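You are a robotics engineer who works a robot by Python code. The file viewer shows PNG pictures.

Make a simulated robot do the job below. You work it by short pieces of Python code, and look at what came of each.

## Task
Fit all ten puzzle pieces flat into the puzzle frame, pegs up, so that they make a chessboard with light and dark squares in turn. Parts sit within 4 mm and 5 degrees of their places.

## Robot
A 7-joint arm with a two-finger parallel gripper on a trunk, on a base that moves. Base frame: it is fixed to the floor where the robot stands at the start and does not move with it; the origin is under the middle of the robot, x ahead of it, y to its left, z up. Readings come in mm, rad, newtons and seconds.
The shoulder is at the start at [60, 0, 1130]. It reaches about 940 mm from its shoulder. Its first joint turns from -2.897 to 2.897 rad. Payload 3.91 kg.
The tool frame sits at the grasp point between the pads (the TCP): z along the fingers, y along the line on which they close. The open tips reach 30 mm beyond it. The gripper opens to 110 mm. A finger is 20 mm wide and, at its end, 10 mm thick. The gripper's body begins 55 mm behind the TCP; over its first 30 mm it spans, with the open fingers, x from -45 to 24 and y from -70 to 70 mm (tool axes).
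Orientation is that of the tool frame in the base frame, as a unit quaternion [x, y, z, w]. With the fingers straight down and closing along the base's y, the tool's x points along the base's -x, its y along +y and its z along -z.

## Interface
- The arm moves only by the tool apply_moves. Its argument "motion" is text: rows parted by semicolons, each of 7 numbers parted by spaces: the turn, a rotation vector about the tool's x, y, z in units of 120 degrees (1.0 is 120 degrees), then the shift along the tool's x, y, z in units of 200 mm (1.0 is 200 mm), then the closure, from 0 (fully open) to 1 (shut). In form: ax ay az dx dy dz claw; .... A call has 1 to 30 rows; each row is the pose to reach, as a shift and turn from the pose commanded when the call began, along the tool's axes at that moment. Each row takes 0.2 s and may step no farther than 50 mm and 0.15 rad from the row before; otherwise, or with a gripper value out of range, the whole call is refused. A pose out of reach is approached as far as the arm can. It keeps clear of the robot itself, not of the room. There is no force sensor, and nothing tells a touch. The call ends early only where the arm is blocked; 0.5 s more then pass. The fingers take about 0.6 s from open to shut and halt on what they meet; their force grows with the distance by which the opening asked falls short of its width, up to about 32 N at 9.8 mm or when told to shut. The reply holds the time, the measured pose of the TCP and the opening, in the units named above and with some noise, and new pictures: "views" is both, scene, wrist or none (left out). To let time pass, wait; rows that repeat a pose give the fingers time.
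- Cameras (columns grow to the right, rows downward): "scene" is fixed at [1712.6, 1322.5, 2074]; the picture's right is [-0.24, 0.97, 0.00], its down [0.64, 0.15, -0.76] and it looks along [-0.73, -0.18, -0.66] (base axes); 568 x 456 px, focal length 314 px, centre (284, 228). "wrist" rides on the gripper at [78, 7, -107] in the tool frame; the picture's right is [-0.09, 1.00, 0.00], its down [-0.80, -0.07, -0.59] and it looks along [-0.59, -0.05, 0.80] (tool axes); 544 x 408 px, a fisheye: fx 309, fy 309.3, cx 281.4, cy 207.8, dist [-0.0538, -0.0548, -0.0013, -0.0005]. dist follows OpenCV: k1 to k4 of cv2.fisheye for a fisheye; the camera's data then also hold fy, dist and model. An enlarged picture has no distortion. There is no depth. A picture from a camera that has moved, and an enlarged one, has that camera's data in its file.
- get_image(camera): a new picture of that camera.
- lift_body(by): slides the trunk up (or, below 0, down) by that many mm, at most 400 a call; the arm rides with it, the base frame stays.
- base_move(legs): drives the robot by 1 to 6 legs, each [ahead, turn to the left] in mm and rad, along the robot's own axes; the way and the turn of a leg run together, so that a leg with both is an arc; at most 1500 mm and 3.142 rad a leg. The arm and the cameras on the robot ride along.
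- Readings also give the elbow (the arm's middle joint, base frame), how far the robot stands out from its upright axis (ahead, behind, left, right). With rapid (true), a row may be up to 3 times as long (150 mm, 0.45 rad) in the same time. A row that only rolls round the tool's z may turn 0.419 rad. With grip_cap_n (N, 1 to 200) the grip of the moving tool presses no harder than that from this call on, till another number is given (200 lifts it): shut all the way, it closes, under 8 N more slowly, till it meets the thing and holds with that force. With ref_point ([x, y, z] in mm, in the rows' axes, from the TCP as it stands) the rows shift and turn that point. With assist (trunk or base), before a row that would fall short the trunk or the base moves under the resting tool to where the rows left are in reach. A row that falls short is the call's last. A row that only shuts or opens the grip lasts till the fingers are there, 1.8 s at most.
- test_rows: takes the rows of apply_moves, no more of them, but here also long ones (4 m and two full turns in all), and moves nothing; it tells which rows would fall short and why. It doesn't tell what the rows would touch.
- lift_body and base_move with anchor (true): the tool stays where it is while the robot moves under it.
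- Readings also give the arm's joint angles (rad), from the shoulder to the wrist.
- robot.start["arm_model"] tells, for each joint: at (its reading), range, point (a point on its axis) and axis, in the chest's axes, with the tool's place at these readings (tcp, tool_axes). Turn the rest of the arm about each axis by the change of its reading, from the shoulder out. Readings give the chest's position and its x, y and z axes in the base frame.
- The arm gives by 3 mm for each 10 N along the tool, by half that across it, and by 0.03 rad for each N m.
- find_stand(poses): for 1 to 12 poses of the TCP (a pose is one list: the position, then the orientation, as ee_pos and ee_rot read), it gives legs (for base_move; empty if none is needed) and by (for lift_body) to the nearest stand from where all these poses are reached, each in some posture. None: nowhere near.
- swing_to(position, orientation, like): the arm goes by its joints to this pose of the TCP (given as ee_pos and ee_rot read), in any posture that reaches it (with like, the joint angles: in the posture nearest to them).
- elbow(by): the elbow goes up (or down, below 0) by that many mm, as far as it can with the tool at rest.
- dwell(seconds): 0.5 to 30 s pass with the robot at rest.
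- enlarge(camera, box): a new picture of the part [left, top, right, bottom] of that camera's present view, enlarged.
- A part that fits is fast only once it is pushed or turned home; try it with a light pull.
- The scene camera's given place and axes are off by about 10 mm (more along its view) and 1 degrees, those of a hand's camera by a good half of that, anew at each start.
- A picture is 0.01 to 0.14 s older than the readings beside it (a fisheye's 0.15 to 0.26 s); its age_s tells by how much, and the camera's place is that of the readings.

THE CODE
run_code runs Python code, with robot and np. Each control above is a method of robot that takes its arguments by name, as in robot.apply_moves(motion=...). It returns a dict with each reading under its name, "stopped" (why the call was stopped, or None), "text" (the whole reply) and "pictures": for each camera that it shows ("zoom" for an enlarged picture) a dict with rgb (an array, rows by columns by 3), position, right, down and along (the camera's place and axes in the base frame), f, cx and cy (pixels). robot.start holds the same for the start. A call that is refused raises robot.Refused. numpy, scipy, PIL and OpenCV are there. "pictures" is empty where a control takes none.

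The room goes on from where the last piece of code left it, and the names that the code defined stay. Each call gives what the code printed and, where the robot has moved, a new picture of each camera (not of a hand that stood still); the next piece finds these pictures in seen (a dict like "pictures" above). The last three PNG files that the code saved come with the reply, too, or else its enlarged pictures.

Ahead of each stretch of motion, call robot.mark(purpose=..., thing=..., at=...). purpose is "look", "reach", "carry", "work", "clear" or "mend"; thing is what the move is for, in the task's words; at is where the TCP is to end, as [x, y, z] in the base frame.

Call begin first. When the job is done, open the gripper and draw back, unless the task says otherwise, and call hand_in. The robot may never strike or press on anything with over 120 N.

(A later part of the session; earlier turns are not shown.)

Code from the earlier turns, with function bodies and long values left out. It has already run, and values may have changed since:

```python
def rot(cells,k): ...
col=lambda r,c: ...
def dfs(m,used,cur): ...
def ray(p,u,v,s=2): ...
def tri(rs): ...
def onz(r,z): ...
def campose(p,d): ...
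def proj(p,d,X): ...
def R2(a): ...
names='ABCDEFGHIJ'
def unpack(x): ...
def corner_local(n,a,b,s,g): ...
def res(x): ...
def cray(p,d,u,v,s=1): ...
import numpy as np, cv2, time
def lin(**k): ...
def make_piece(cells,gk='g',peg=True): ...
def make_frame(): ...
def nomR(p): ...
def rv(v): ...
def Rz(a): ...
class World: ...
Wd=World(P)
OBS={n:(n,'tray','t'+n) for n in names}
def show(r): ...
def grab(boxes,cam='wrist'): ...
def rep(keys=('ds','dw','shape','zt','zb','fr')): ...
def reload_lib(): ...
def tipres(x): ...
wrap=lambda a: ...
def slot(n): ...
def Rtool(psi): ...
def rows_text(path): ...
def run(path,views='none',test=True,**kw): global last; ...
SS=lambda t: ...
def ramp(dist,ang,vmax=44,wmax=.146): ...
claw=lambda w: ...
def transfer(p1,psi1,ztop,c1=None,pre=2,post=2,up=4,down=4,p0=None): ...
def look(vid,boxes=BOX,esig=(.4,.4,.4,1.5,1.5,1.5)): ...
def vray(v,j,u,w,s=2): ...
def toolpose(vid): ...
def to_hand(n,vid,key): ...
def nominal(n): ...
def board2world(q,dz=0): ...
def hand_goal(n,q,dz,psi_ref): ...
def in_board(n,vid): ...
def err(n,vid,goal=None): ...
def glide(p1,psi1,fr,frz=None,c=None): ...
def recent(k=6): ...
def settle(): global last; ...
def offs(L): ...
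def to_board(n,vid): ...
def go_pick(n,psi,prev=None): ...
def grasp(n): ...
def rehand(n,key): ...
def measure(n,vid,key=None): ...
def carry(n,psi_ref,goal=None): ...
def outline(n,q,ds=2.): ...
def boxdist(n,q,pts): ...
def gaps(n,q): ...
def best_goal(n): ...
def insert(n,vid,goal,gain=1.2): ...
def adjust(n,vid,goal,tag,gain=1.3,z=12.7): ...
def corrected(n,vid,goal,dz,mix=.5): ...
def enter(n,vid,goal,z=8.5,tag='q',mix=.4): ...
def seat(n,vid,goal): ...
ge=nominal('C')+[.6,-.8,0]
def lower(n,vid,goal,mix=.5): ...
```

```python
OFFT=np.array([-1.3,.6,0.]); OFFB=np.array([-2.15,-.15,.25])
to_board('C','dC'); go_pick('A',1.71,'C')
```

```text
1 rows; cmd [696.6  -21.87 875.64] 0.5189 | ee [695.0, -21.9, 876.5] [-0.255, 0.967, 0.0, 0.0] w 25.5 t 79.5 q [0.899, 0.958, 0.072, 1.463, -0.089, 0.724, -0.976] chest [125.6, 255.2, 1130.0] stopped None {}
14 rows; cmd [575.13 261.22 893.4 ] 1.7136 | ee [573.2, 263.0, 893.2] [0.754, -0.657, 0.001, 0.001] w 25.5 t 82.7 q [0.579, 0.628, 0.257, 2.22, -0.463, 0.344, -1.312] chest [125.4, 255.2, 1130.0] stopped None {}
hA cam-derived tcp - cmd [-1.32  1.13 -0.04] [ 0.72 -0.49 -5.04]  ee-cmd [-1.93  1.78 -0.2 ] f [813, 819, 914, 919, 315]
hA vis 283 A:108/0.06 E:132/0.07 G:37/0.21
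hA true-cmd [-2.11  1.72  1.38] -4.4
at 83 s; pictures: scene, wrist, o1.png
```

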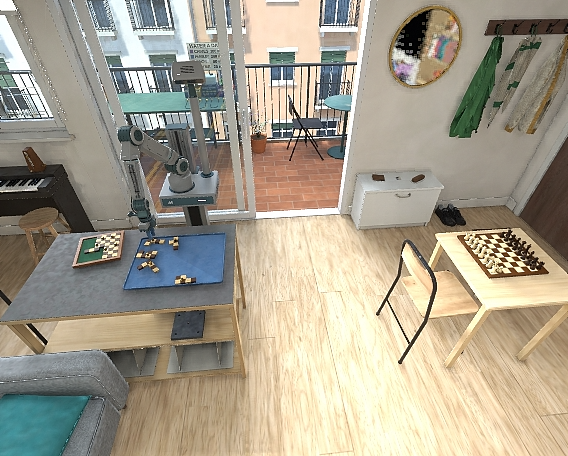

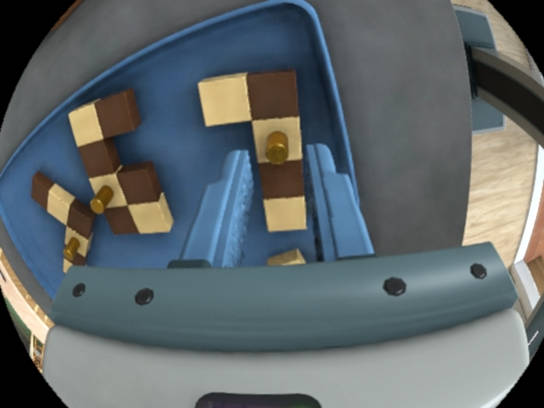

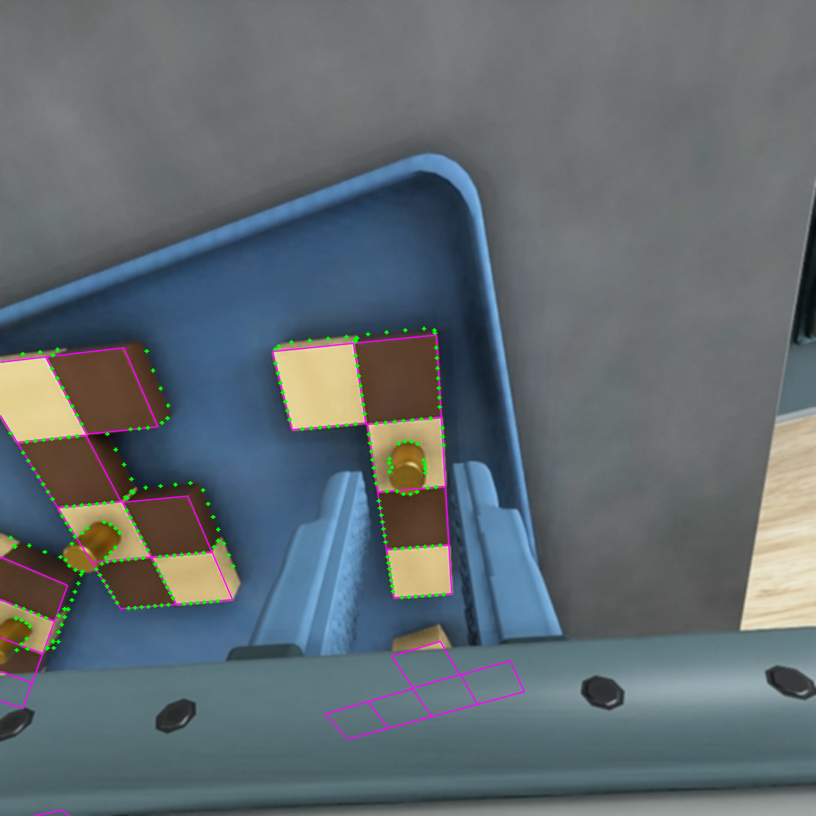

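```python
ge=nominal('A')+[.7,.18,0]
grasp('A'); carry('A',-1.05,ge); print('gaps now',gaps('A',in_board('A','pA')[0]),'aim',gaps('A',ge))
```

```text
5 rows; cmd [575.93 260.1  870.2 ] 1.7136 | ee [573.7, 260.6, 869.5] [0.753, -0.658, 0.0, 0.001] w 10.5 t 84.2 q [0.548, 0.686, 0.213, 2.208, -0.489, 0.291, -1.29] chest [125.4, 255.3, 1130.0] stopped None {}
gA cam-derived tcp - cmd [-2.34  0.33 -0.57] [-2.29  1.13 -5.85]  ee-cmd [-2.23  0.5  -0.7 ] f [813, 819, 914, 919, 315]
expected in hand [-1.41 -0.47 32.23]
gA vis 162 A:52/0.13 E:101/0.12
in hand [   -0.79    -0.09    32.77    -0.62    -0.81 -1565.74]
gA true-cmd [-2.27  1.03 -0.08] -5.9
26 rows; cmd [741.49   5.29 889.96] -1.0534 | ee [738.3, 3.6, 889.4] [0.504, 0.863, 0.0, 0.0] w 10.5 t 89.8 q [0.602, 1.014, -0.3, 1.333, 0.344, 0.845, 0.387] chest [125.4, 255.2, 1130.0] stopped None {}
pA cam-derived tcp - cmd [-2.72 -0.14 -0.44] [-0.19  0.05 -1.69]  ee-cmd [-3.09 -1.59 -0.46] f [813, 819, 914, 919, 315]
pA vis 497 A:36/0.10 C:36/0.06 D:40/0.04 F:119/0.09 H:65/0.06 I:68/0.10 fr:68/0.05 #:12/0.05
A in pA: off x 0.20 y -0.40 yaw 2.8 mrad, z 13.57, tilt [-0.63  2.41]
pA vis 497 A:36/0.10 C:36/0.11 D:40/0.05 F:119/0.07 H:65/0.06 I:68/0.09 fr:68/0.06 #:12/0.04
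A in pA: off x 0.25 y -0.38 yaw 2.9 mrad, z 13.58, tilt [-0.23  2.36]
in hand [   -0.63    -0.14    32.52    -0.31    -1.7  -1560.57]
pA true-cmd [-2.18 -0.98 -0.43] -2.2
  placed C off -0.15 0.41 yaw 0.6;  placed D off -0.41 -0.41 yaw 4.0;  placed F off -0.18 -0.10 yaw -0.5;  placed H off -0.42 0.43 yaw 0.0;  placed I off -0.13 -0.16 yaw -0.3;
gaps now {'C': -0.13, 'F': 1.02, 'H': 2.18} aim {'C': 0.53, 'F': 0.5, 'H': 2.17}
at 90 s; pictures: scene, wrist, o1.png
```

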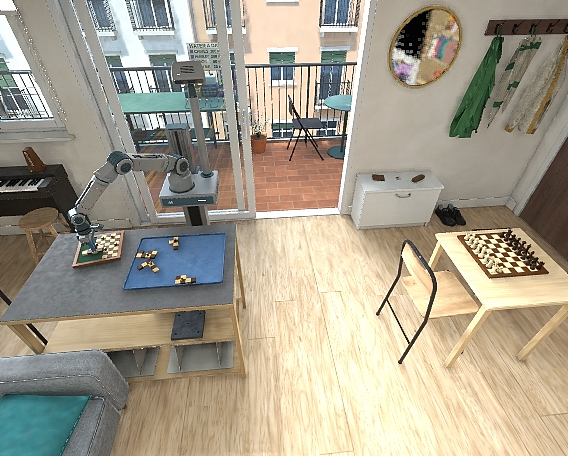

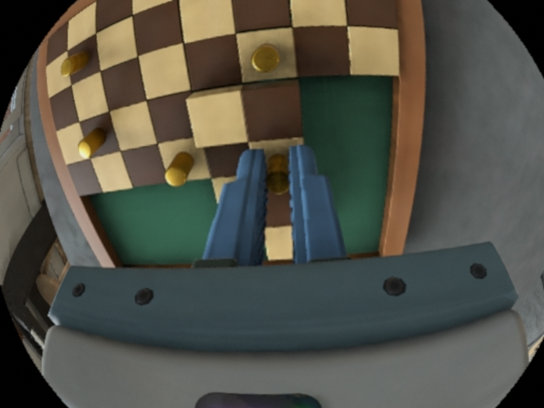

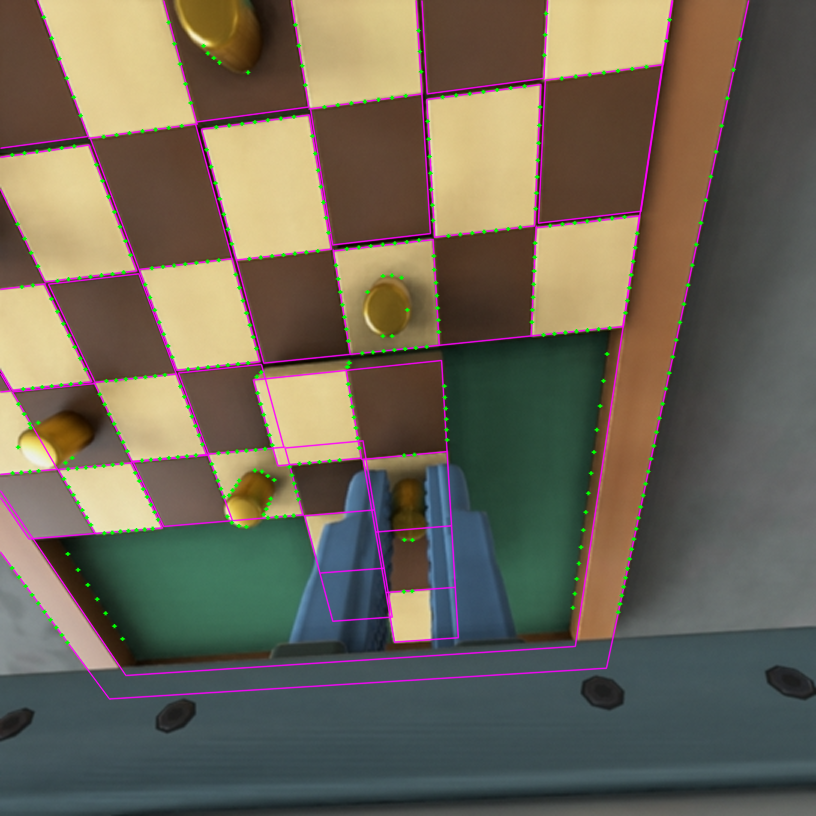

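```python
ok=enter('A','pA',nominal('A')+[.45,.2,0],mix=.3); print(ok)
if ok: print(seat('A','qA',nominal('A')+[-.15,.2,0.]))
```

```text
3 rows; cmd [741.37   5.65 884.2 ] -1.0567 | ee [738.9, 4.9, 883.0] [0.504, 0.863, 0.0, 0.0] w 10.5 t 91.4 q [0.602, 1.023, -0.298, 1.333, 0.346, 0.836, 0.386] chest [125.5, 255.1, 1130.0] stopped None {}
qA cam-derived tcp - cmd [-1.77  0.21 -0.28] [ 0.08 -0.68  0.86]  ee-cmd [-2.57 -0.55 -1.4 ] f [813, 819, 914, 919, 315]
qA vis 468 A:29/0.07 C:38/0.09 D:34/0.03 F:118/0.11 H:65/0.10 I:63/0.11 fr:61/0.04 #:11/0.14
A in qA: off x 0.60 y 0.44 yaw 2.4 mrad, z 7.81, tilt [-1.47  3.02]
qA vis 468 A:29/0.06 C:38/0.09 D:34/0.04 F:118/0.09 H:65/0.09 I:63/0.11 fr:61/0.05 #:11/0.11
A in qA: off x 0.63 y 0.47 yaw 2.6 mrad, z 7.82, tilt [-1.23  3.03]
in hand [   -0.65    -0.19    32.52     0.28    -2.63 -1560.39]
qA true-cmd [-2.12 -0.37 -0.42] 0.5
  placed C off -0.18 0.40 yaw 1.0;  placed D off -0.41 -0.40 yaw 4.1;  placed F off -0.16 -0.06 yaw -0.2;  placed H off -0.41 0.45 yaw 0.2;  placed I off -0.13 -0.16 yaw 0.2;
gaps {'C': 0.75, 'F': 0.22, 'H': 1.91}
True
3 rows; cmd [740.85   4.89 875.3 ] -1.0583 | ee [738.0, 5.0, 876.1] [0.504, 0.863, 0.0, 0.0] w 10.5 t 92.7 q [0.606, 1.037, -0.295, 1.333, 0.349, 0.824, 0.384] chest [125.2, 255.2, 1130.1] stopped None {}
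dA cam-derived tcp - cmd [-2.88  0.98  0.53] [-0.44  0.08  1.76]  ee-cmd [-2.85  0.11  0.8 ] f [813, 819, 914, 919, 315]
dA vis 445 A:33/0.05 C:35/0.09 D:29/0.04 F:120/0.13 H:62/0.13 I:58/0.13 fr:55/0.03 #:10/0.30
A in dA: off x -0.16 y 0.52 yaw -0.1 mrad, z -0.19, tilt [-1.74  3.72]
dA vis 445 A:33/0.05 C:35/0.09 D:29/0.05 F:120/0.10 H:62/0.12 I:58/0.13 fr:55/0.02 #:10/0.23
A in dA: off x -0.13 y 0.56 yaw 0.2 mrad, z -0.19, tilt [-1.54  3.74]
in hand [   -0.69    -0.22    32.51     0.72    -3.43 -1561.73]
dA true-cmd [-2.29  0.13  0.46] 1.2
  placed C off -0.19 0.39 yaw 1.7;  placed D off -0.41 -0.39 yaw 4.3;  placed F off -0.16 0.00 yaw 0.1;  placed H off -0.41 0.46 yaw 0.3;  placed I off -0.13 -0.15 yaw 0.6;
gaps {'C': 0.67, 'F': 0.23, 'H': 1.24}
True
at 93 s; pictures: scene, wrist, o1.png
```

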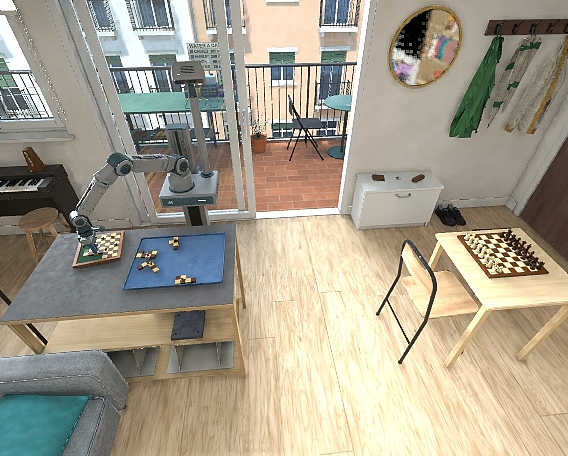

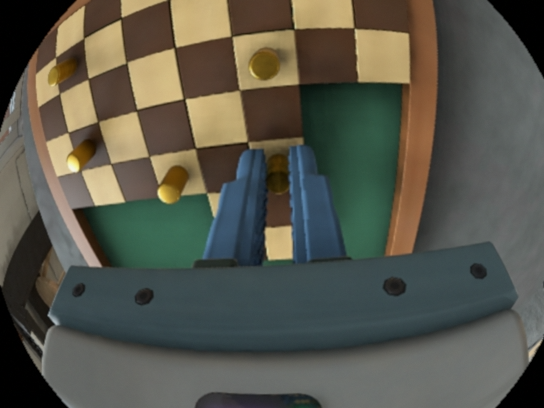

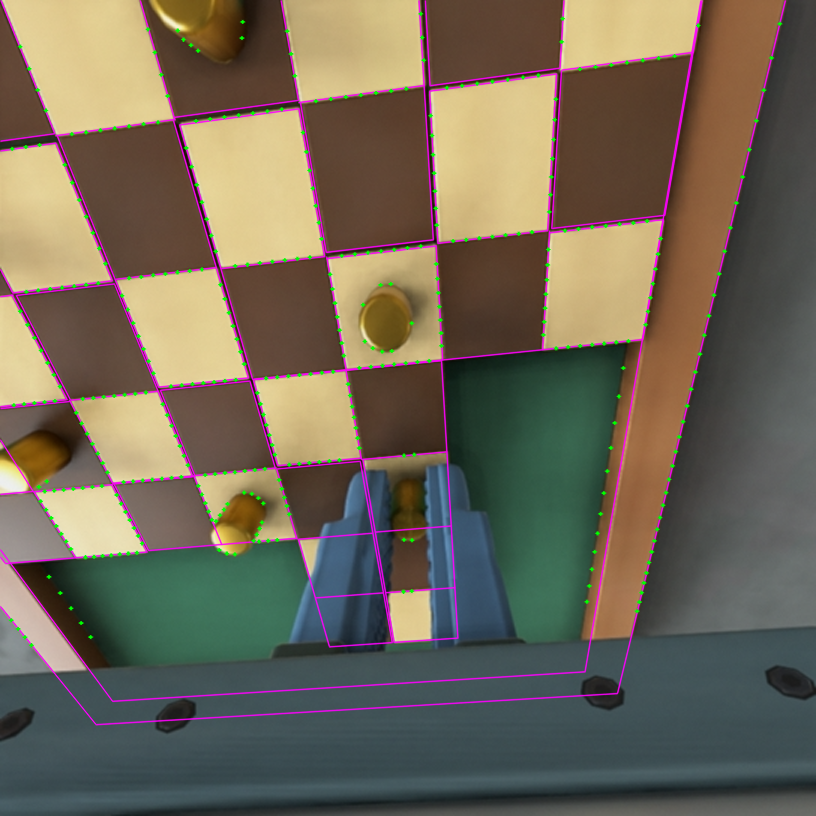

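```python
def rekey(m,vids,sig=(.4,.4,.1,1,1,6)):
    k=OBS[m][2]+'x'; Wd.add(k,Wd.x[OBS[m][2]],sig); OBS[m]=(m,'board',k)
    for i in vids:
        v=Wd.views[i]; v['obs']=[OBS[m] if o[0]==m else o for o in v['obs']]
def placed():
    for m in names:
        if OBS[m][1]=='board':
            b=Wd.x[OBS[m][2]]; g=nominal(m); print(m,'off %.2f %.2f yaw %.1f z %.2f'%(b[0]-g[0],b[1]-g[1],wrap(b[5]/1000-g[2])*1000,b[2]),end='; ')
    print()
rekey('F',['qA','dA'])
keep=[i for i in Wd.views if i[0] in 'pqd' or i in('s0','w1')]
Wd.fit(['qA','dA'],keep,rngs=(.7,.7),free=lambda k:k[0]!='t' and k not in('zt','ds')); Wd.report('dA'); err('A','dA'); rep()
to_board('A','dA'); placed(); OFFT=np.array([-1.,.4,0]); go_pick('J',.40,'A')
```

```text
dA vis 446 A:33/0.05 C:36/0.10 D:29/0.05 F:120/0.06 H:61/0.07 I:58/0.12 fr:55/0.03 #:10/0.09
A in dA: off x -0.05 y 0.64 yaw 0.8 mrad, z -0.21, tilt [-0.85  3.69]
ds [  0.64   1.55 -13.92  14.6    3.6    6.16] None
dw [ 1.78  2.16 10.37  8.86 -1.96 -2.79] [0.12 0.12 0.12 0.66 0.64 0.67]
shape [ 26.01   0.39  11.53 104.31 120.18   9.67  17.02   5.86  17.27   0.07] [0.01 0.01 0.11 0.05 0.05 0.16 0.28 0.05 0.16 0.01]
zt [837.4] None
zb [2.06] [0.09]
fr [698.83  -4.29 522.55 841.36] [0.07 0.09 0.61 0.1 ]
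A off -0.05 0.64 yaw 0.8 z 0.00; C off -0.15 0.41 yaw 1.8 z -0.04; D off -0.41 -0.39 yaw 4.0 z 0.07; F off -0.10 0.20 yaw -0.7 z 0.03; H off -0.40 0.45 yaw 0.2 z -0.05; I off -0.14 -0.16 yaw 0.6 z 0.02; 
1 rows; cmd [740.85   4.89 875.3 ] -1.0583 | ee [738.4, 5.6, 874.1] [0.504, 0.863, 0.0, 0.0] w 26.7 t 93.8 q [0.606, 1.038, -0.295, 1.332, 0.349, 0.822, 0.384] chest [125.4, 255.2, 1130.0] stopped None {}
18 rows; cmd [815.86 574.76 893.4 ] 0.3982 | ee [815.3, 574.3, 892.6] [-0.195, 0.981, -0.001, 0.002] w 26.7 t 97.9 q [-0.117, 1.227, -0.005, 0.812, 0.002, 1.101, 0.052] chest [125.4, 255.3, 1130.0] stopped None {}
hJ cam-derived tcp - cmd [-1.66 -0.55 -0.02] [-1.47 -2.79 -7.4 ]  ee-cmd [-0.56 -0.46 -0.8 ] f [813, 819, 914, 919, 315]
hJ vis 116 J:107/0.05
hJ true-cmd [-1.5   0.69  0.49] -6.4
at 98 s; pictures: scene, wrist, o1.png
```

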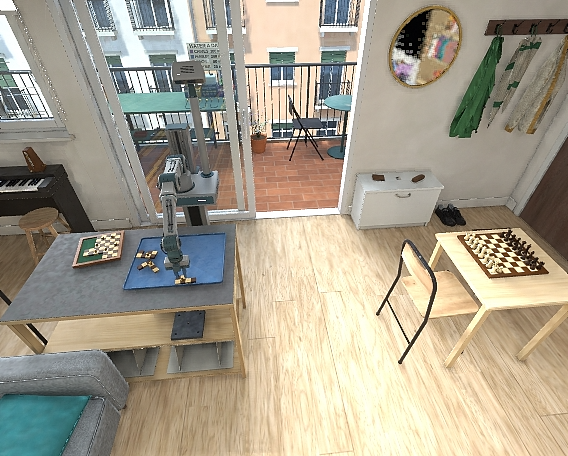

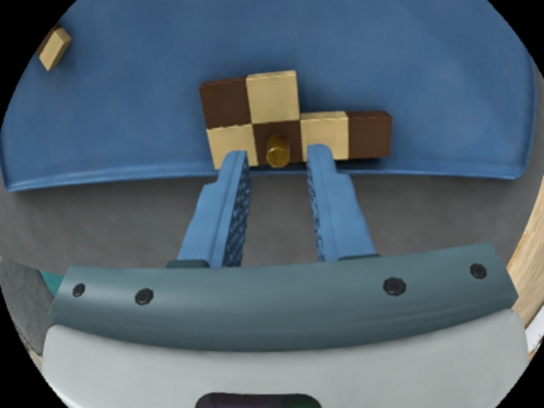

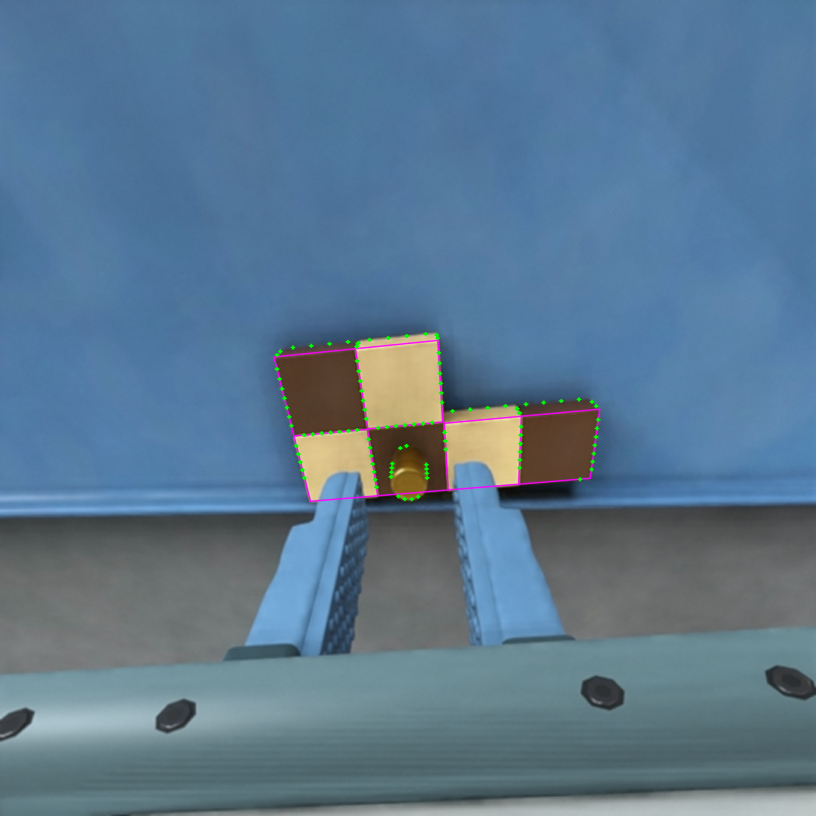

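```python
ge=nominal('J')+[0,-.7,0]
grasp('J'); carry('J',-2.62,ge); print('gaps now',gaps('J',in_board('J','pJ')[0]),'aim',gaps('J',ge))
```

```text
5 rows; cmd [816.36 574.47 870.2 ] 0.3982 | ee [815.5, 573.4, 869.7] [-0.198, 0.98, -0.002, 0.002] w 10.6 t 99.3 q [-0.115, 1.271, -0.003, 0.792, 0.0, 1.077, 0.044] chest [125.5, 255.4, 1130.0] stopped None {}
gJ cam-derived tcp - cmd [-2.49  0.06 -1.64] [-2.23 -1.53  0.79]  ee-cmd [-0.86 -1.07 -0.5 ] f [813, 819, 914, 919, 315]
expected in hand [-1.14  0.28 31.16]
gJ vis 75 J:70/0.06
in hand [-0.43  0.01 32.12  1.1  -0.71 -3.92]
gJ true-cmd [-2.49  0.06 -1.64] 0.8
28 rows; cmd [764.53  16.66 889.3 ] -2.6151 | ee [762.3, 17.2, 888.3] [0.965, 0.261, -0.002, 0.0] w 10.6 t 105.3 q [0.422, 1.119, -0.6, 1.248, 0.661, 0.972, 1.813] chest [125.5, 255.2, 1130.0] stopped None {}
pJ cam-derived tcp - cmd [-2.71 -0.08 -0.44] [1.17 5.63 2.94]  ee-cmd [-2.23  0.54 -0.8 ] f [813, 819, 914, 919, 315]
pJ vis 374 A:13/0.04 F:91/0.07 H:39/0.10 J:76/0.08 fr:99/0.04 #:28/0.12
J in pJ: off x -0.58 y -0.21 yaw 5.3 mrad, z 13.53, tilt [ 3.57 -3.43]
pJ vis 374 A:13/0.02 F:91/0.06 H:39/0.10 J:76/0.08 fr:99/0.03 #:28/0.13
J in pJ: off x -0.57 y -0.18 yaw 5.4 mrad, z 13.55, tilt [ 3.83 -3.6 ]
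in hand [-0.62  0.1  32.08 -0.99 -0.26  0.01]
pJ true-cmd [-2.64  0.15 -0.23] 1.5
  placed A off -0.04 0.68 yaw 0.3;  placed C off -0.17 0.42 yaw 1.8;  placed D off -0.42 -0.38 yaw 4.0;  placed F off -0.13 0.21 yaw -0.9;  placed H off -0.41 0.46 yaw 0.1;  placed I off -0.16 -0.15 yaw 0.5;
gaps now {'wall': 1.2, 'A': 0.05, 'F': 0.91} aim {'wall': 0.69, 'A': 0.8, 'F': 1.63}
at 106 s; pictures: scene, wrist, o1.png
```

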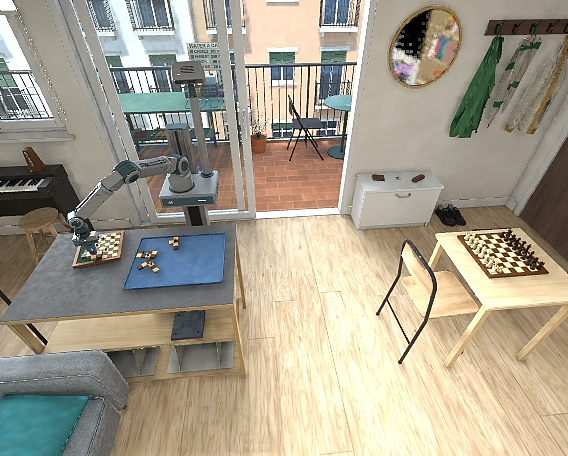

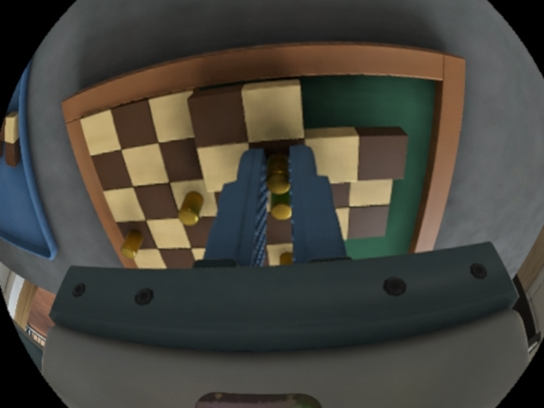

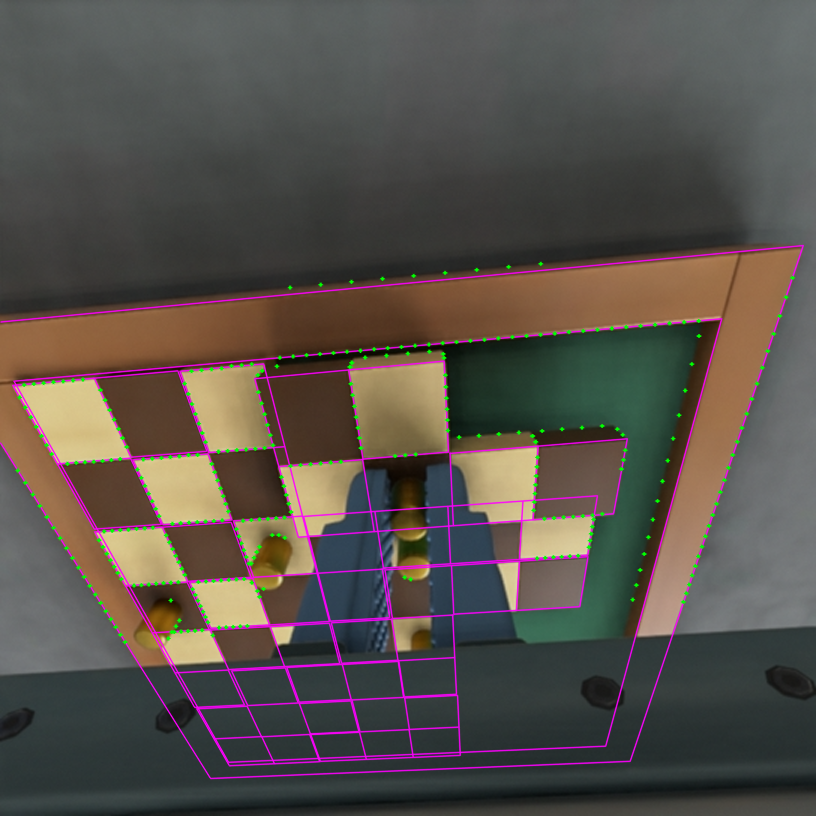

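```python
ok=enter('J','pJ',nominal('J')+[0,-.4,0],mix=.3); print(ok)
if ok: print(seat('J','qJ',nominal('J')+[-.15,.4,0.]))
```

```text
3 rows; cmd [764.98  16.85 883.78] -2.6198 | ee [761.5, 16.2, 883.9] [0.967, 0.256, -0.002, -0.001] w 10.6 t 106.6 q [0.424, 1.129, -0.599, 1.244, 0.667, 0.967, 1.82] chest [125.6, 255.2, 1130.0] stopped None {}
qJ cam-derived tcp - cmd [-1.51  1.24 -0.38] [-0.78  2.49 -1.18]  ee-cmd [-3.58 -0.65  0.42] f [813, 819, 914, 919, 315]
qJ vis 335 A:16/0.06 F:88/0.06 H:32/0.06 J:69/0.06 fr:85/0.05 #:27/0.13
J in qJ: off x -0.47 y -0.25 yaw -2.9 mrad, z 8.24, tilt [ 3.39 -4.02]
qJ vis 335 A:16/0.04 F:88/0.05 H:32/0.06 J:69/0.06 fr:85/0.04 #:27/0.13
J in qJ: off x -0.46 y -0.23 yaw -2.9 mrad, z 8.26, tilt [ 3.39 -3.81]
in hand [-0.66  0.11 32.06 -2.46 -0.08 -0.02]
qJ true-cmd [-2.95  0.06  0.  ] -2.0
  placed A off -0.05 0.68 yaw -0.5;  placed C off -0.17 0.43 yaw 1.8;  placed D off -0.42 -0.37 yaw 3.9;  placed F off -0.13 0.23 yaw -0.9;  placed H off -0.40 0.47 yaw 0.0;  placed I off -0.16 -0.13 yaw 0.5;
gaps {'wall': 1.06, 'A': 0.22, 'F': 1.2}
True
3 rows; cmd [764.46  17.68 874.87] -2.6175 | ee [761.7, 16.6, 874.6] [0.966, 0.258, -0.001, 0.0] w 10.6 t 107.9 q [0.426, 1.141, -0.593, 1.244, 0.672, 0.953, 1.819] chest [125.5, 255.2, 1130.1] stopped None {}
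dJ cam-derived tcp - cmd [-1.66 -0.1   0.58] [ 0.37  3.75 -4.39]  ee-cmd [-2.76 -1.08 -0.27] f [813, 819, 914, 919, 315]
dJ vis 325 A:25/0.04 F:87/0.07 H:28/0.07 J:58/0.07 fr:82/0.05 #:22/0.12
J in dJ: off x 0.29 y 0.62 yaw -3.7 mrad, z -0.08, tilt [ 3.72 -6.45]
dJ vis 325 A:25/0.07 F:87/0.07 H:28/0.10 J:58/0.07 fr:82/0.04 #:22/0.12
J in dJ: off x 0.30 y 0.63 yaw -3.7 mrad, z -0.03, tilt [ 3.76 -6.19]
in hand [-0.56  0.08 31.93 -3.39 -0.68 -0.51]
dJ true-cmd [-2.25  0.23  0.49] -4.7
  placed A off -0.09 0.64 yaw -1.6;  placed C off -0.17 0.44 yaw 1.8;  placed D off -0.42 -0.36 yaw 3.9;  placed F off -0.12 0.25 yaw -0.8;  placed H off -0.40 0.47 yaw 0.0;  placed I off -0.16 -0.12 yaw 0.5;
gaps {'wall': 0.28, 'A': 1.03, 'F': 0.34}
True
at 108 s; pictures: scene, wrist, o1.png
```

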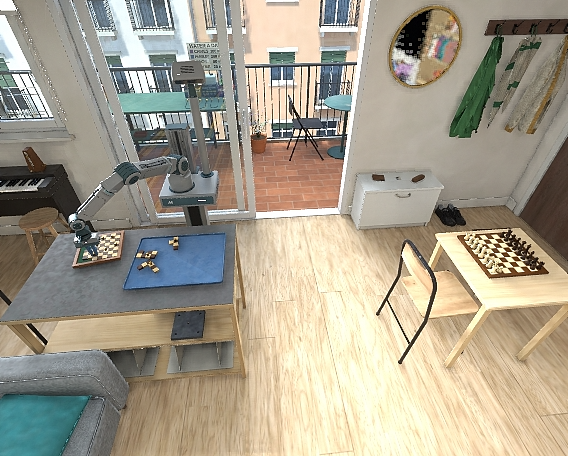

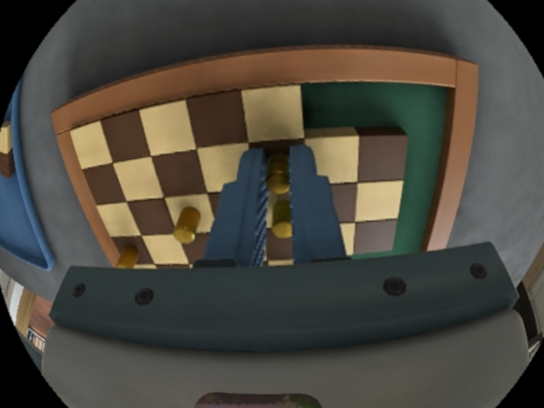

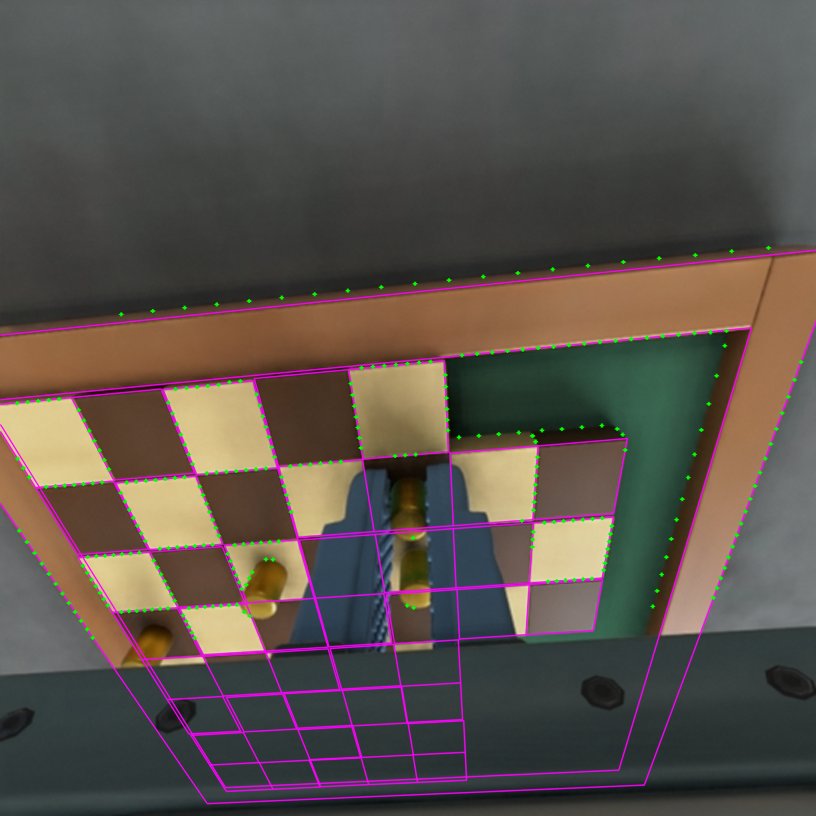

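```python
rekey('A',['qJ','dJ'],sig=(.2,.2,.1,1,1,4))
Wd.fit(['qJ','dJ'],[i for i in Wd.views if i[0] in 'pqd' or i in('s0','w1')],rngs=(.7,),free=lambda k:k[0]!='t' and k not in('zt','ds'))
to_board('J','dJ'); placed(); OFFT=np.array([-1.6,.5,0]); OFFB=np.array([-2.3,-.1,.15]); go_pick('G',-2.14,'J')
```

```text
A off -0.10 0.62 yaw -2.4 z -0.03; C off -0.17 0.44 yaw 1.8 z -0.04; D off -0.43 -0.36 yaw 3.9 z 0.07; F off -0.12 0.25 yaw -0.8 z 0.11; H off -0.41 0.48 yaw -0.0 z -0.06; I off -0.17 -0.12 yaw 0.5 z 0.02; J off 0.30 0.63 yaw -3.8 z 0.00; 
1 rows; cmd [764.46  17.68 874.87] -2.6175 | ee [763.6, 18.4, 875.3] [0.967, 0.256, -0.001, 0.0] w 25.6 t 109.0 q [0.426, 1.143, -0.592, 1.244, 0.672, 0.951, 1.819] chest [125.4, 255.2, 1130.0] stopped None {}
13 rows; cmd [749.93 353.13 893.4 ] -2.14 | ee [748.5, 354.5, 893.6] [0.879, 0.478, -0.001, 0.001] w 25.6 t 112.0 q [-0.141, 0.951, -0.499, 1.557, 0.581, 0.784, 1.874] chest [125.4, 255.3, 1130.0] stopped None {}
hG cam-derived tcp - cmd [-0.41 -0.27  0.75] [-3.68  0.5  -5.18]  ee-cmd [-1.43  1.37  0.2 ] f [813, 819, 914, 919, 315]
hG vis 162 B:36/0.13 E:23/0.06 G:93/0.10
hG true-cmd [-1.96  0.46  2.79] -4.4
at 112 s; pictures: scene, wrist, o1.png
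```

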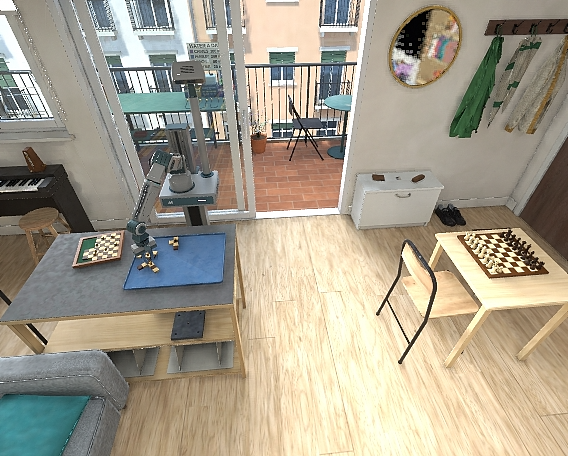

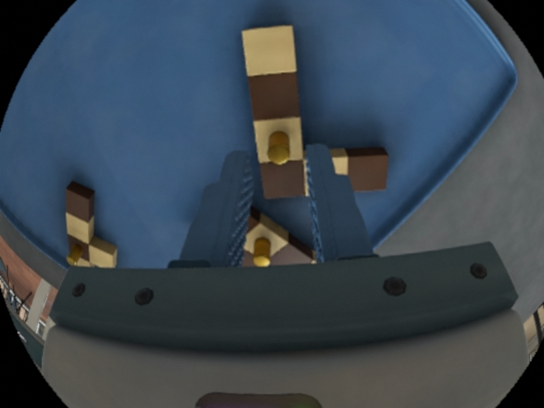

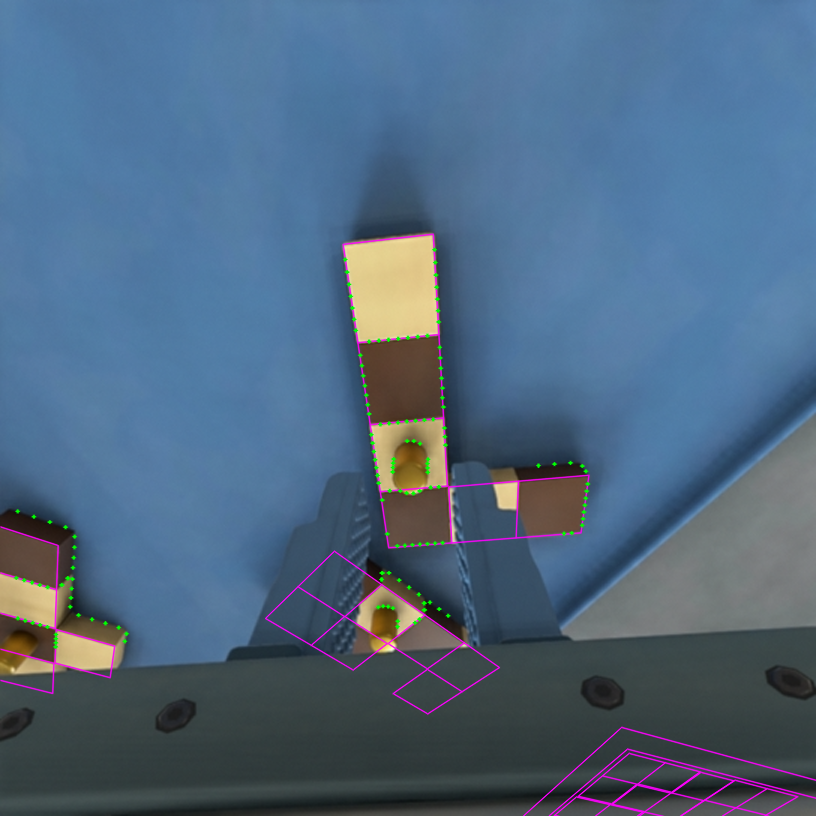

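```python
ge=nominal('G')+[.07,.3,0]
grasp('G'); carry('G',.52,ge); print('gaps now',gaps('G',in_board('G','pG')[0]),'aim',gaps('G',ge))
```

```text
5 rows; cmd [750.29 353.18 870.2 ] -2.14 | ee [748.8, 353.0, 869.6] [0.879, 0.478, -0.001, 0.001] w 10.4 t 113.4 q [-0.126, 0.993, -0.48, 1.546, 0.599, 0.75, 1.862] chest [125.5, 255.3, 1130.0] stopped None {}
gG cam-derived tcp - cmd [ 1.   -1.01 -0.84] [-2.99 -0.6  -5.86]  ee-cmd [-1.49 -0.18 -0.6 ] f [813, 819, 914, 919, 315]
expected in hand [-0.32 -3.35 31.95]
gG vis 91 B:12/0.46 G:78/0.07
in hand [    0.47     0.07    32.93    -0.81     1.99 -3136.75]
gG true-cmd [ 0.32 -0.06  0.06] -6.6
26 rows; cmd [803.28 -50.14 890.23] 0.5178 | ee [800.5, -51.6, 889.6] [-0.253, 0.968, 0.001, 0.002] w 10.4 t 118.9 q [0.843, 1.232, 0.077, 0.815, -0.079, 1.094, -0.965] chest [125.6, 255.1, 1130.0] stopped None {}
pG cam-derived tcp - cmd [-2.86 -1.28 -1.44] [ 3.26 -2.56 -5.6 ]  ee-cmd [-2.88 -1.46 -0.23] f [813, 819, 914, 919, 315]
pG vis 371 A:76/0.08 C:62/0.09 F:22/0.05 G:56/0.10 J:85/0.08 fr:54/0.06
G in pG: off x -0.69 y -0.57 yaw -8.8 mrad, z 13.87, tilt [-3.15 -0.34]
pG vis 370 A:76/0.03 C:62/0.05 F:22/0.04 G:55/0.10 J:85/0.04 fr:54/0.02
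G in pG: off x -0.64 y -0.51 yaw -8.1 mrad, z 13.85, tilt [-3.12 -0.5 ]
in hand [    0.78    -0.01    32.53    -1.25     1.68 -3139.34]
pG true-cmd [-2.4  -1.11 -0.41] -5.6
  placed A off -0.04 0.64 yaw -2.8;  placed C off -0.14 0.44 yaw -0.7;  placed D off -0.42 -0.36 yaw 3.9;  placed F off -0.12 0.25 yaw -0.7;  placed H off -0.40 0.47 yaw 0.0;  placed I off -0.15 -0.12 yaw 0.5;  placed J off 0.22 0.75 yaw -5.8;
gaps now {'wall': -0.11, 'A': 1.66, 'C': 1.21, 'J': 0.41} aim {'wall': 0.65, 'A': 1.08, 'C': 0.89, 'J': 0.7}
at 119 s; pictures: scene, wrist, o1.png
```

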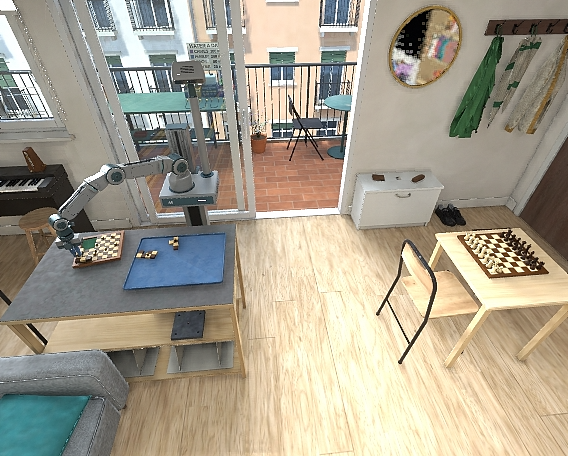

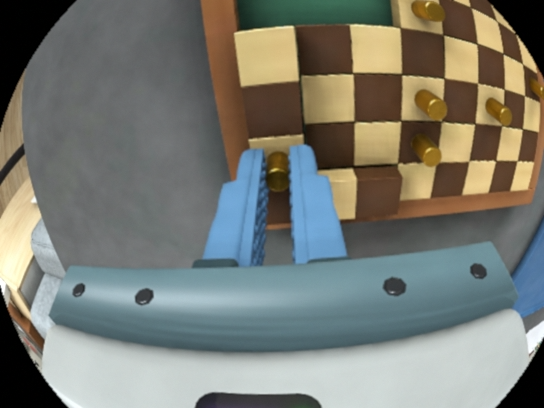

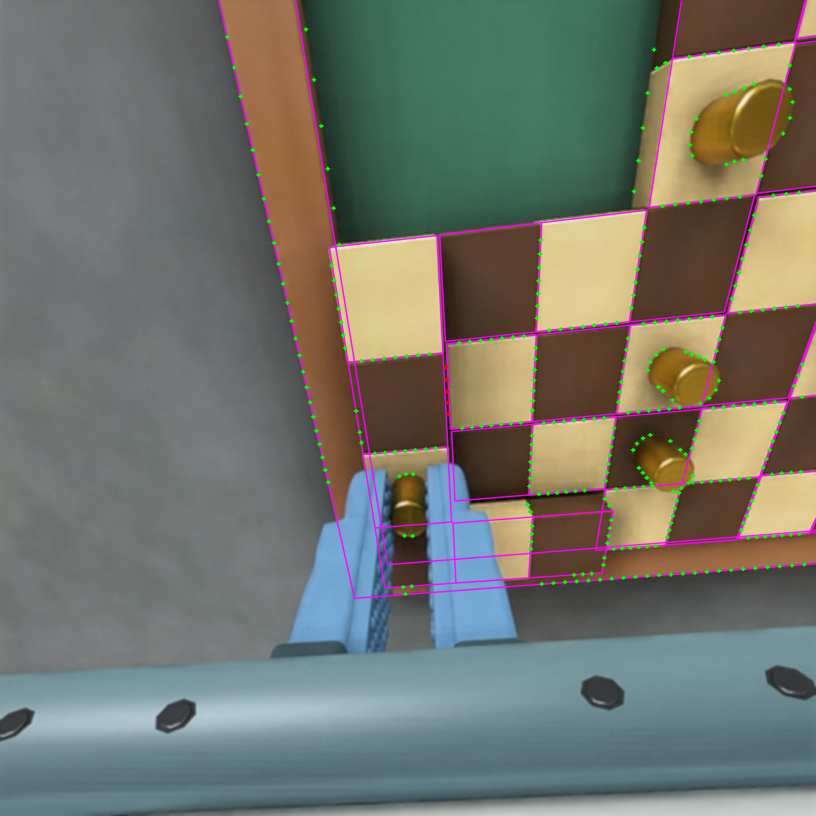

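```python
ok=enter('G','pG',nominal('G')+[0,.35,0],mix=.3); print(ok)
if ok: print(seat('G','qG',nominal('G')+[.2,.2,0.]))
```

```text
3 rows; cmd [803.37 -49.38 884.32] 0.5245 | ee [801.0, -49.8, 884.1] [-0.257, 0.966, 0.001, 0.002] w 10.4 t 120.5 q [0.843, 1.239, 0.079, 0.815, -0.08, 1.087, -0.972] chest [125.5, 255.1, 1130.0] stopped None {}
qG cam-derived tcp - cmd [-2.25 -2.09 -0.33] [ 2.82 -4.28 -3.83]  ee-cmd [-2.27 -0.52 -0.42] f [813, 819, 914, 919, 315]
qG vis 354 A:81/0.04 C:58/0.04 F:17/0.04 G:44/0.04 J:86/0.03 fr:51/0.05
G in qG: off x -0.14 y 0.14 yaw 1.3 mrad, z 8.25, tilt [-4.18  0.9 ]
qG vis 354 A:81/0.04 C:58/0.04 F:17/0.04 G:44/0.04 J:86/0.03 fr:51/0.05
G in qG: off x -0.14 y 0.15 yaw 1.2 mrad, z 8.26, tilt [-4.07  0.94]
in hand [    0.82    -0.04    32.42    -1.61     1.38 -3138.46]
qG true-cmd [-2.42 -1.02 -0.22] -4.0
  placed A off -0.03 0.66 yaw -2.8;  placed C off -0.13 0.46 yaw -1.2;  placed D off -0.42 -0.36 yaw 3.9;  placed F off -0.12 0.26 yaw -0.7;  placed H off -0.40 0.48 yaw 0.0;  placed I off -0.15 -0.12 yaw 0.5;  placed J off 0.22 0.75 yaw -6.2;
gaps {'wall': 0.79, 'A': 1.27, 'C': 1.09, 'J': 0.42}
True
3 rows; cmd [803.57 -49.71 875.29] 0.5215 | ee [800.0, -50.8, 875.7] [-0.257, 0.966, 0.002, 0.002] w 10.4 t 121.7 q [0.843, 1.255, 0.077, 0.808, -0.08, 1.08, -0.972] chest [125.4, 255.2, 1130.1] stopped None {}
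dG cam-derived tcp - cmd [-2.9   0.51  0.22] [ 4.   -3.93 -0.19]  ee-cmd [-3.57 -1.09  0.31] f [813, 819, 914, 919, 315]
dG vis 322 A:77/0.03 C:54/0.05 F:13/0.04 G:38/0.05 J:90/0.04 fr:47/0.03
G in dG: off x -0.19 y 0.17 yaw 1.2 mrad, z 0.14, tilt [-3.58  0.46]
dG vis 322 A:77/0.03 C:54/0.05 F:13/0.05 G:38/0.05 J:90/0.04 fr:47/0.03
G in dG: off x -0.17 y 0.19 yaw 1.4 mrad, z 0.13, tilt [-3.57  0.48]
in hand [    0.88    -0.01    32.28    -1.73     1.67 -3138.83]
dG true-cmd [-2.59 -0.65  0.56] -0.4
  placed A off -0.02 0.67 yaw -2.6;  placed C off -0.12 0.46 yaw -1.2;  placed D off -0.42 -0.36 yaw 3.9;  placed F off -0.12 0.26 yaw -0.7;  placed H off -0.40 0.48 yaw 0.0;  placed I off -0.15 -0.12 yaw 0.5;  placed J off 0.23 0.76 yaw -5.8;
gaps {'wall': 0.81, 'A': 1.24, 'C': 1.06, 'J': 0.37}
True
at 122 s; pictures: scene, wrist, o1.png
```

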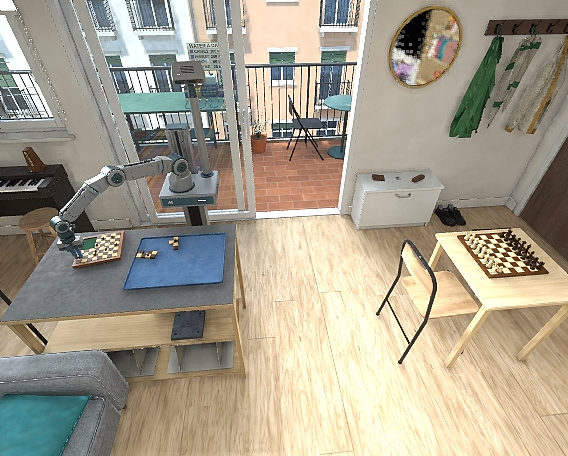

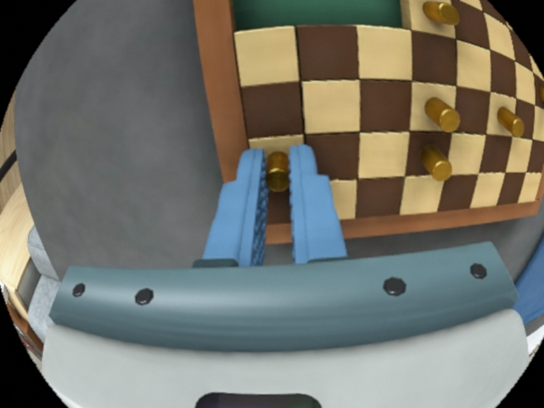

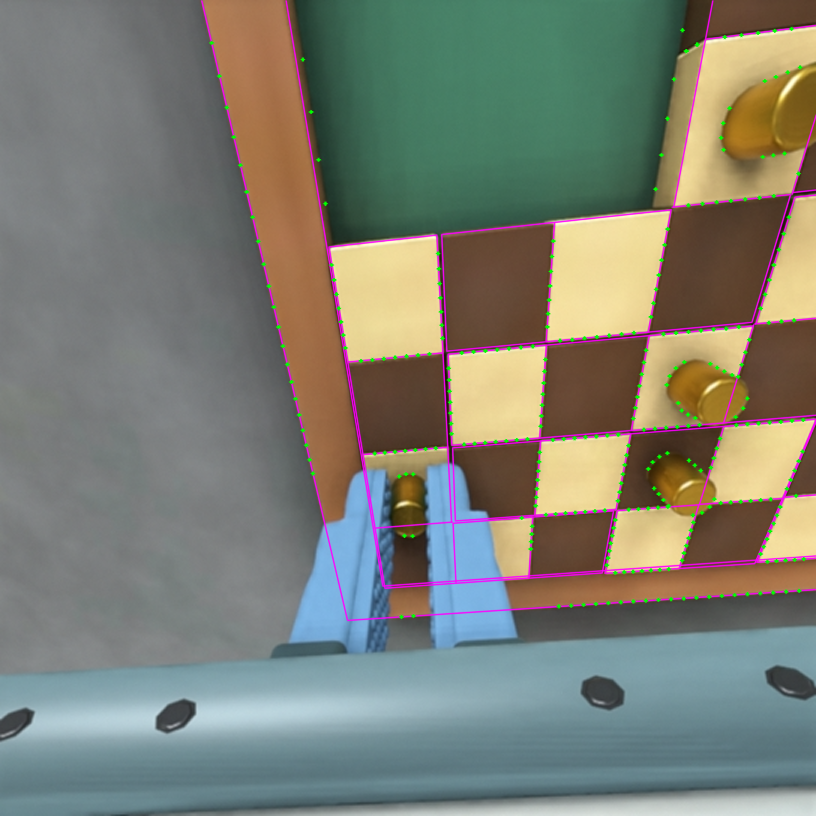

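```python
to_board('G','dG'); go_pick('B',.46,'G')
```

```text
1 rows; cmd [803.57 -49.71 875.29] 0.5215 | ee [799.7, -50.9, 873.3] [-0.257, 0.966, 0.002, 0.002] w 25.5 t 122.8 q [0.843, 1.258, 0.077, 0.806, -0.08, 1.08, -0.972] chest [125.4, 255.2, 1130.0] stopped None {}
17 rows; cmd [550.18 392.9  893.4 ] 0.4669 | ee [549.7, 394.5, 892.8] [-0.232, 0.973, 0.0, -0.001] w 25.5 t 126.5 q [0.023, 0.606, 0.009, 2.236, -0.019, 0.302, -0.138] chest [125.6, 255.4, 1130.0] stopped None {}
hB cam-derived tcp - cmd [-0.54 -0.33 -0.96] [-1.61  0.29  1.81]  ee-cmd [-0.48  1.6  -0.6 ] f [813, 819, 914, 919, 315]
hB vis 170 B:98/0.06 E:69/0.06
hB true-cmd [-0.9   1.3   2.62] 1.8
at 127 s; pictures: scene, wrist, o1.png
```

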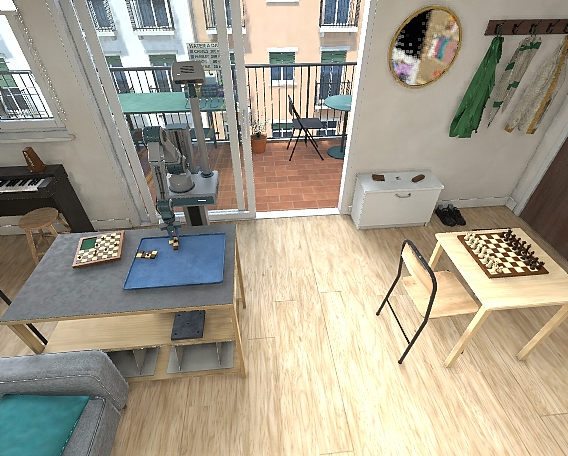

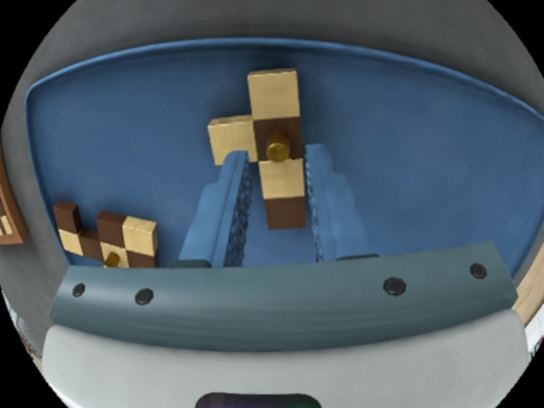

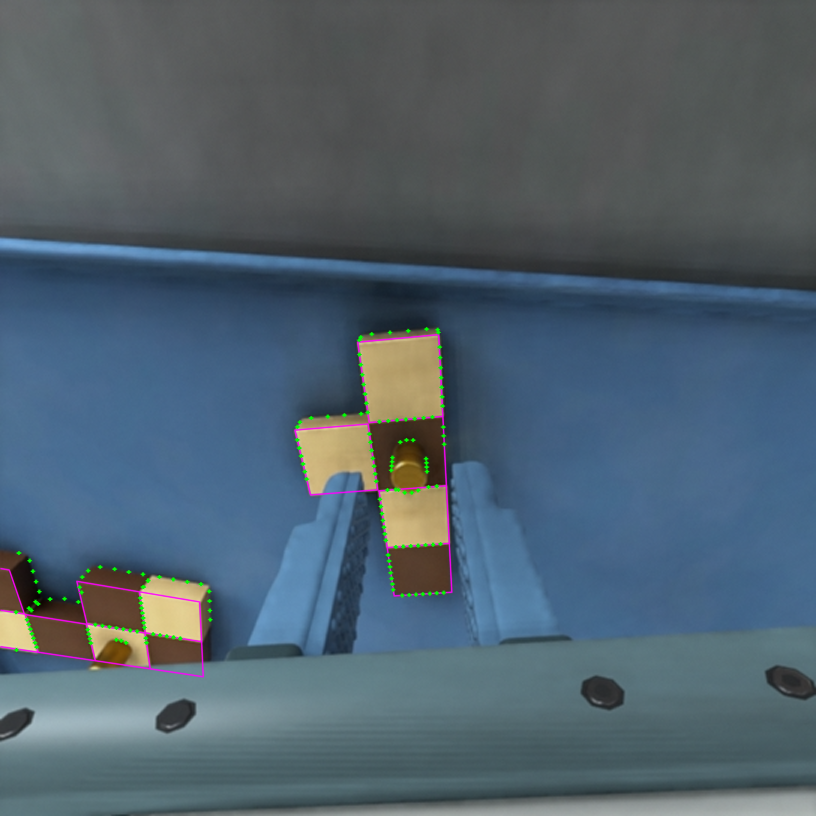

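```python
ge=nominal('B')+[0,-.7,0]
grasp('B'); carry('B',.52,ge); print('gaps now',gaps('B',in_board('B','pB')[0]),'aim',gaps('B',ge))
```

```text
5 rows; cmd [549.47 392.1  870.2 ] 0.4669 | ee [548.4, 391.2, 870.0] [-0.232, 0.973, 0.0, -0.001] w 10.4 t 128.0 q [0.024, 0.665, 0.007, 2.232, -0.021, 0.246, -0.14] chest [125.4, 255.3, 1130.0] stopped None {}
gB cam-derived tcp - cmd [-1.36  0.09 -0.32] [0.15 0.35 2.26]  ee-cmd [-1.07 -0.9  -0.2 ] f [813, 819, 914, 919, 315]
expected in hand [-0.97  0.86 32.48]
gB vis 64 B:42/0.06 E:20/0.15
in hand [-0.49  0.04 32.43 -0.39 -0.16  1.99]
gB true-cmd [-1.21  0.36 -0.1 ] 2.5
18 rows; cmd [664.22 -71.37 889.71] 0.5205 | ee [660.4, -70.8, 889.2] [-0.255, 0.967, 0.0, 0.002] w 10.4 t 132.0 q [1.004, 0.932, 0.079, 1.471, -0.093, 0.74, -1.075] chest [125.6, 255.1, 1130.0] stopped None {}
pB cam-derived tcp - cmd [-2.44 -1.72 -1.23] [-0.73 -2.93 -6.15]  ee-cmd [-4.02  0.47 -0.41] f [813, 819, 914, 919, 315]
pB vis 351 A:5/0.05 B:38/0.08 D:95/0.08 F:9/0.16 H:55/0.08 I:80/0.04 fr:60/0.02
B in pB: off x 0.12 y -0.29 yaw -3.6 mrad, z 13.11, tilt [-2.13  2.47]
pB vis 352 A:5/0.04 B:38/0.08 D:95/0.07 F:9/0.14 H:55/0.07 I:80/0.04 fr:61/0.02
B in pB: off x 0.13 y -0.29 yaw -3.6 mrad, z 13.11, tilt [-2.16  2.41]
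in hand [-0.45  0.09 32.4  -0.54 -0.24  2.37]
pB true-cmd [-2.42  0.27 -0.81] -3.9
  placed A off -0.02 0.67 yaw -2.5;  placed C off -0.12 0.46 yaw -1.2;  placed D off -0.40 -0.37 yaw 3.9;  placed F off -0.12 0.26 yaw -0.6;  placed G off -0.17 0.19 yaw 1.4;  placed H off -0.38 0.47 yaw 0.1;  placed I off -0.14 -0.12 yaw 0.7;  placed J off 0.23 0.76 yaw -5.7;
gaps now {'wall': 0.81, 'C': 0.46, 'I': 0.78} aim {'wall': 0.73, 'C': 0.61, 'I': 1.33}
at 132 s; pictures: scene, wrist, o1.png
```

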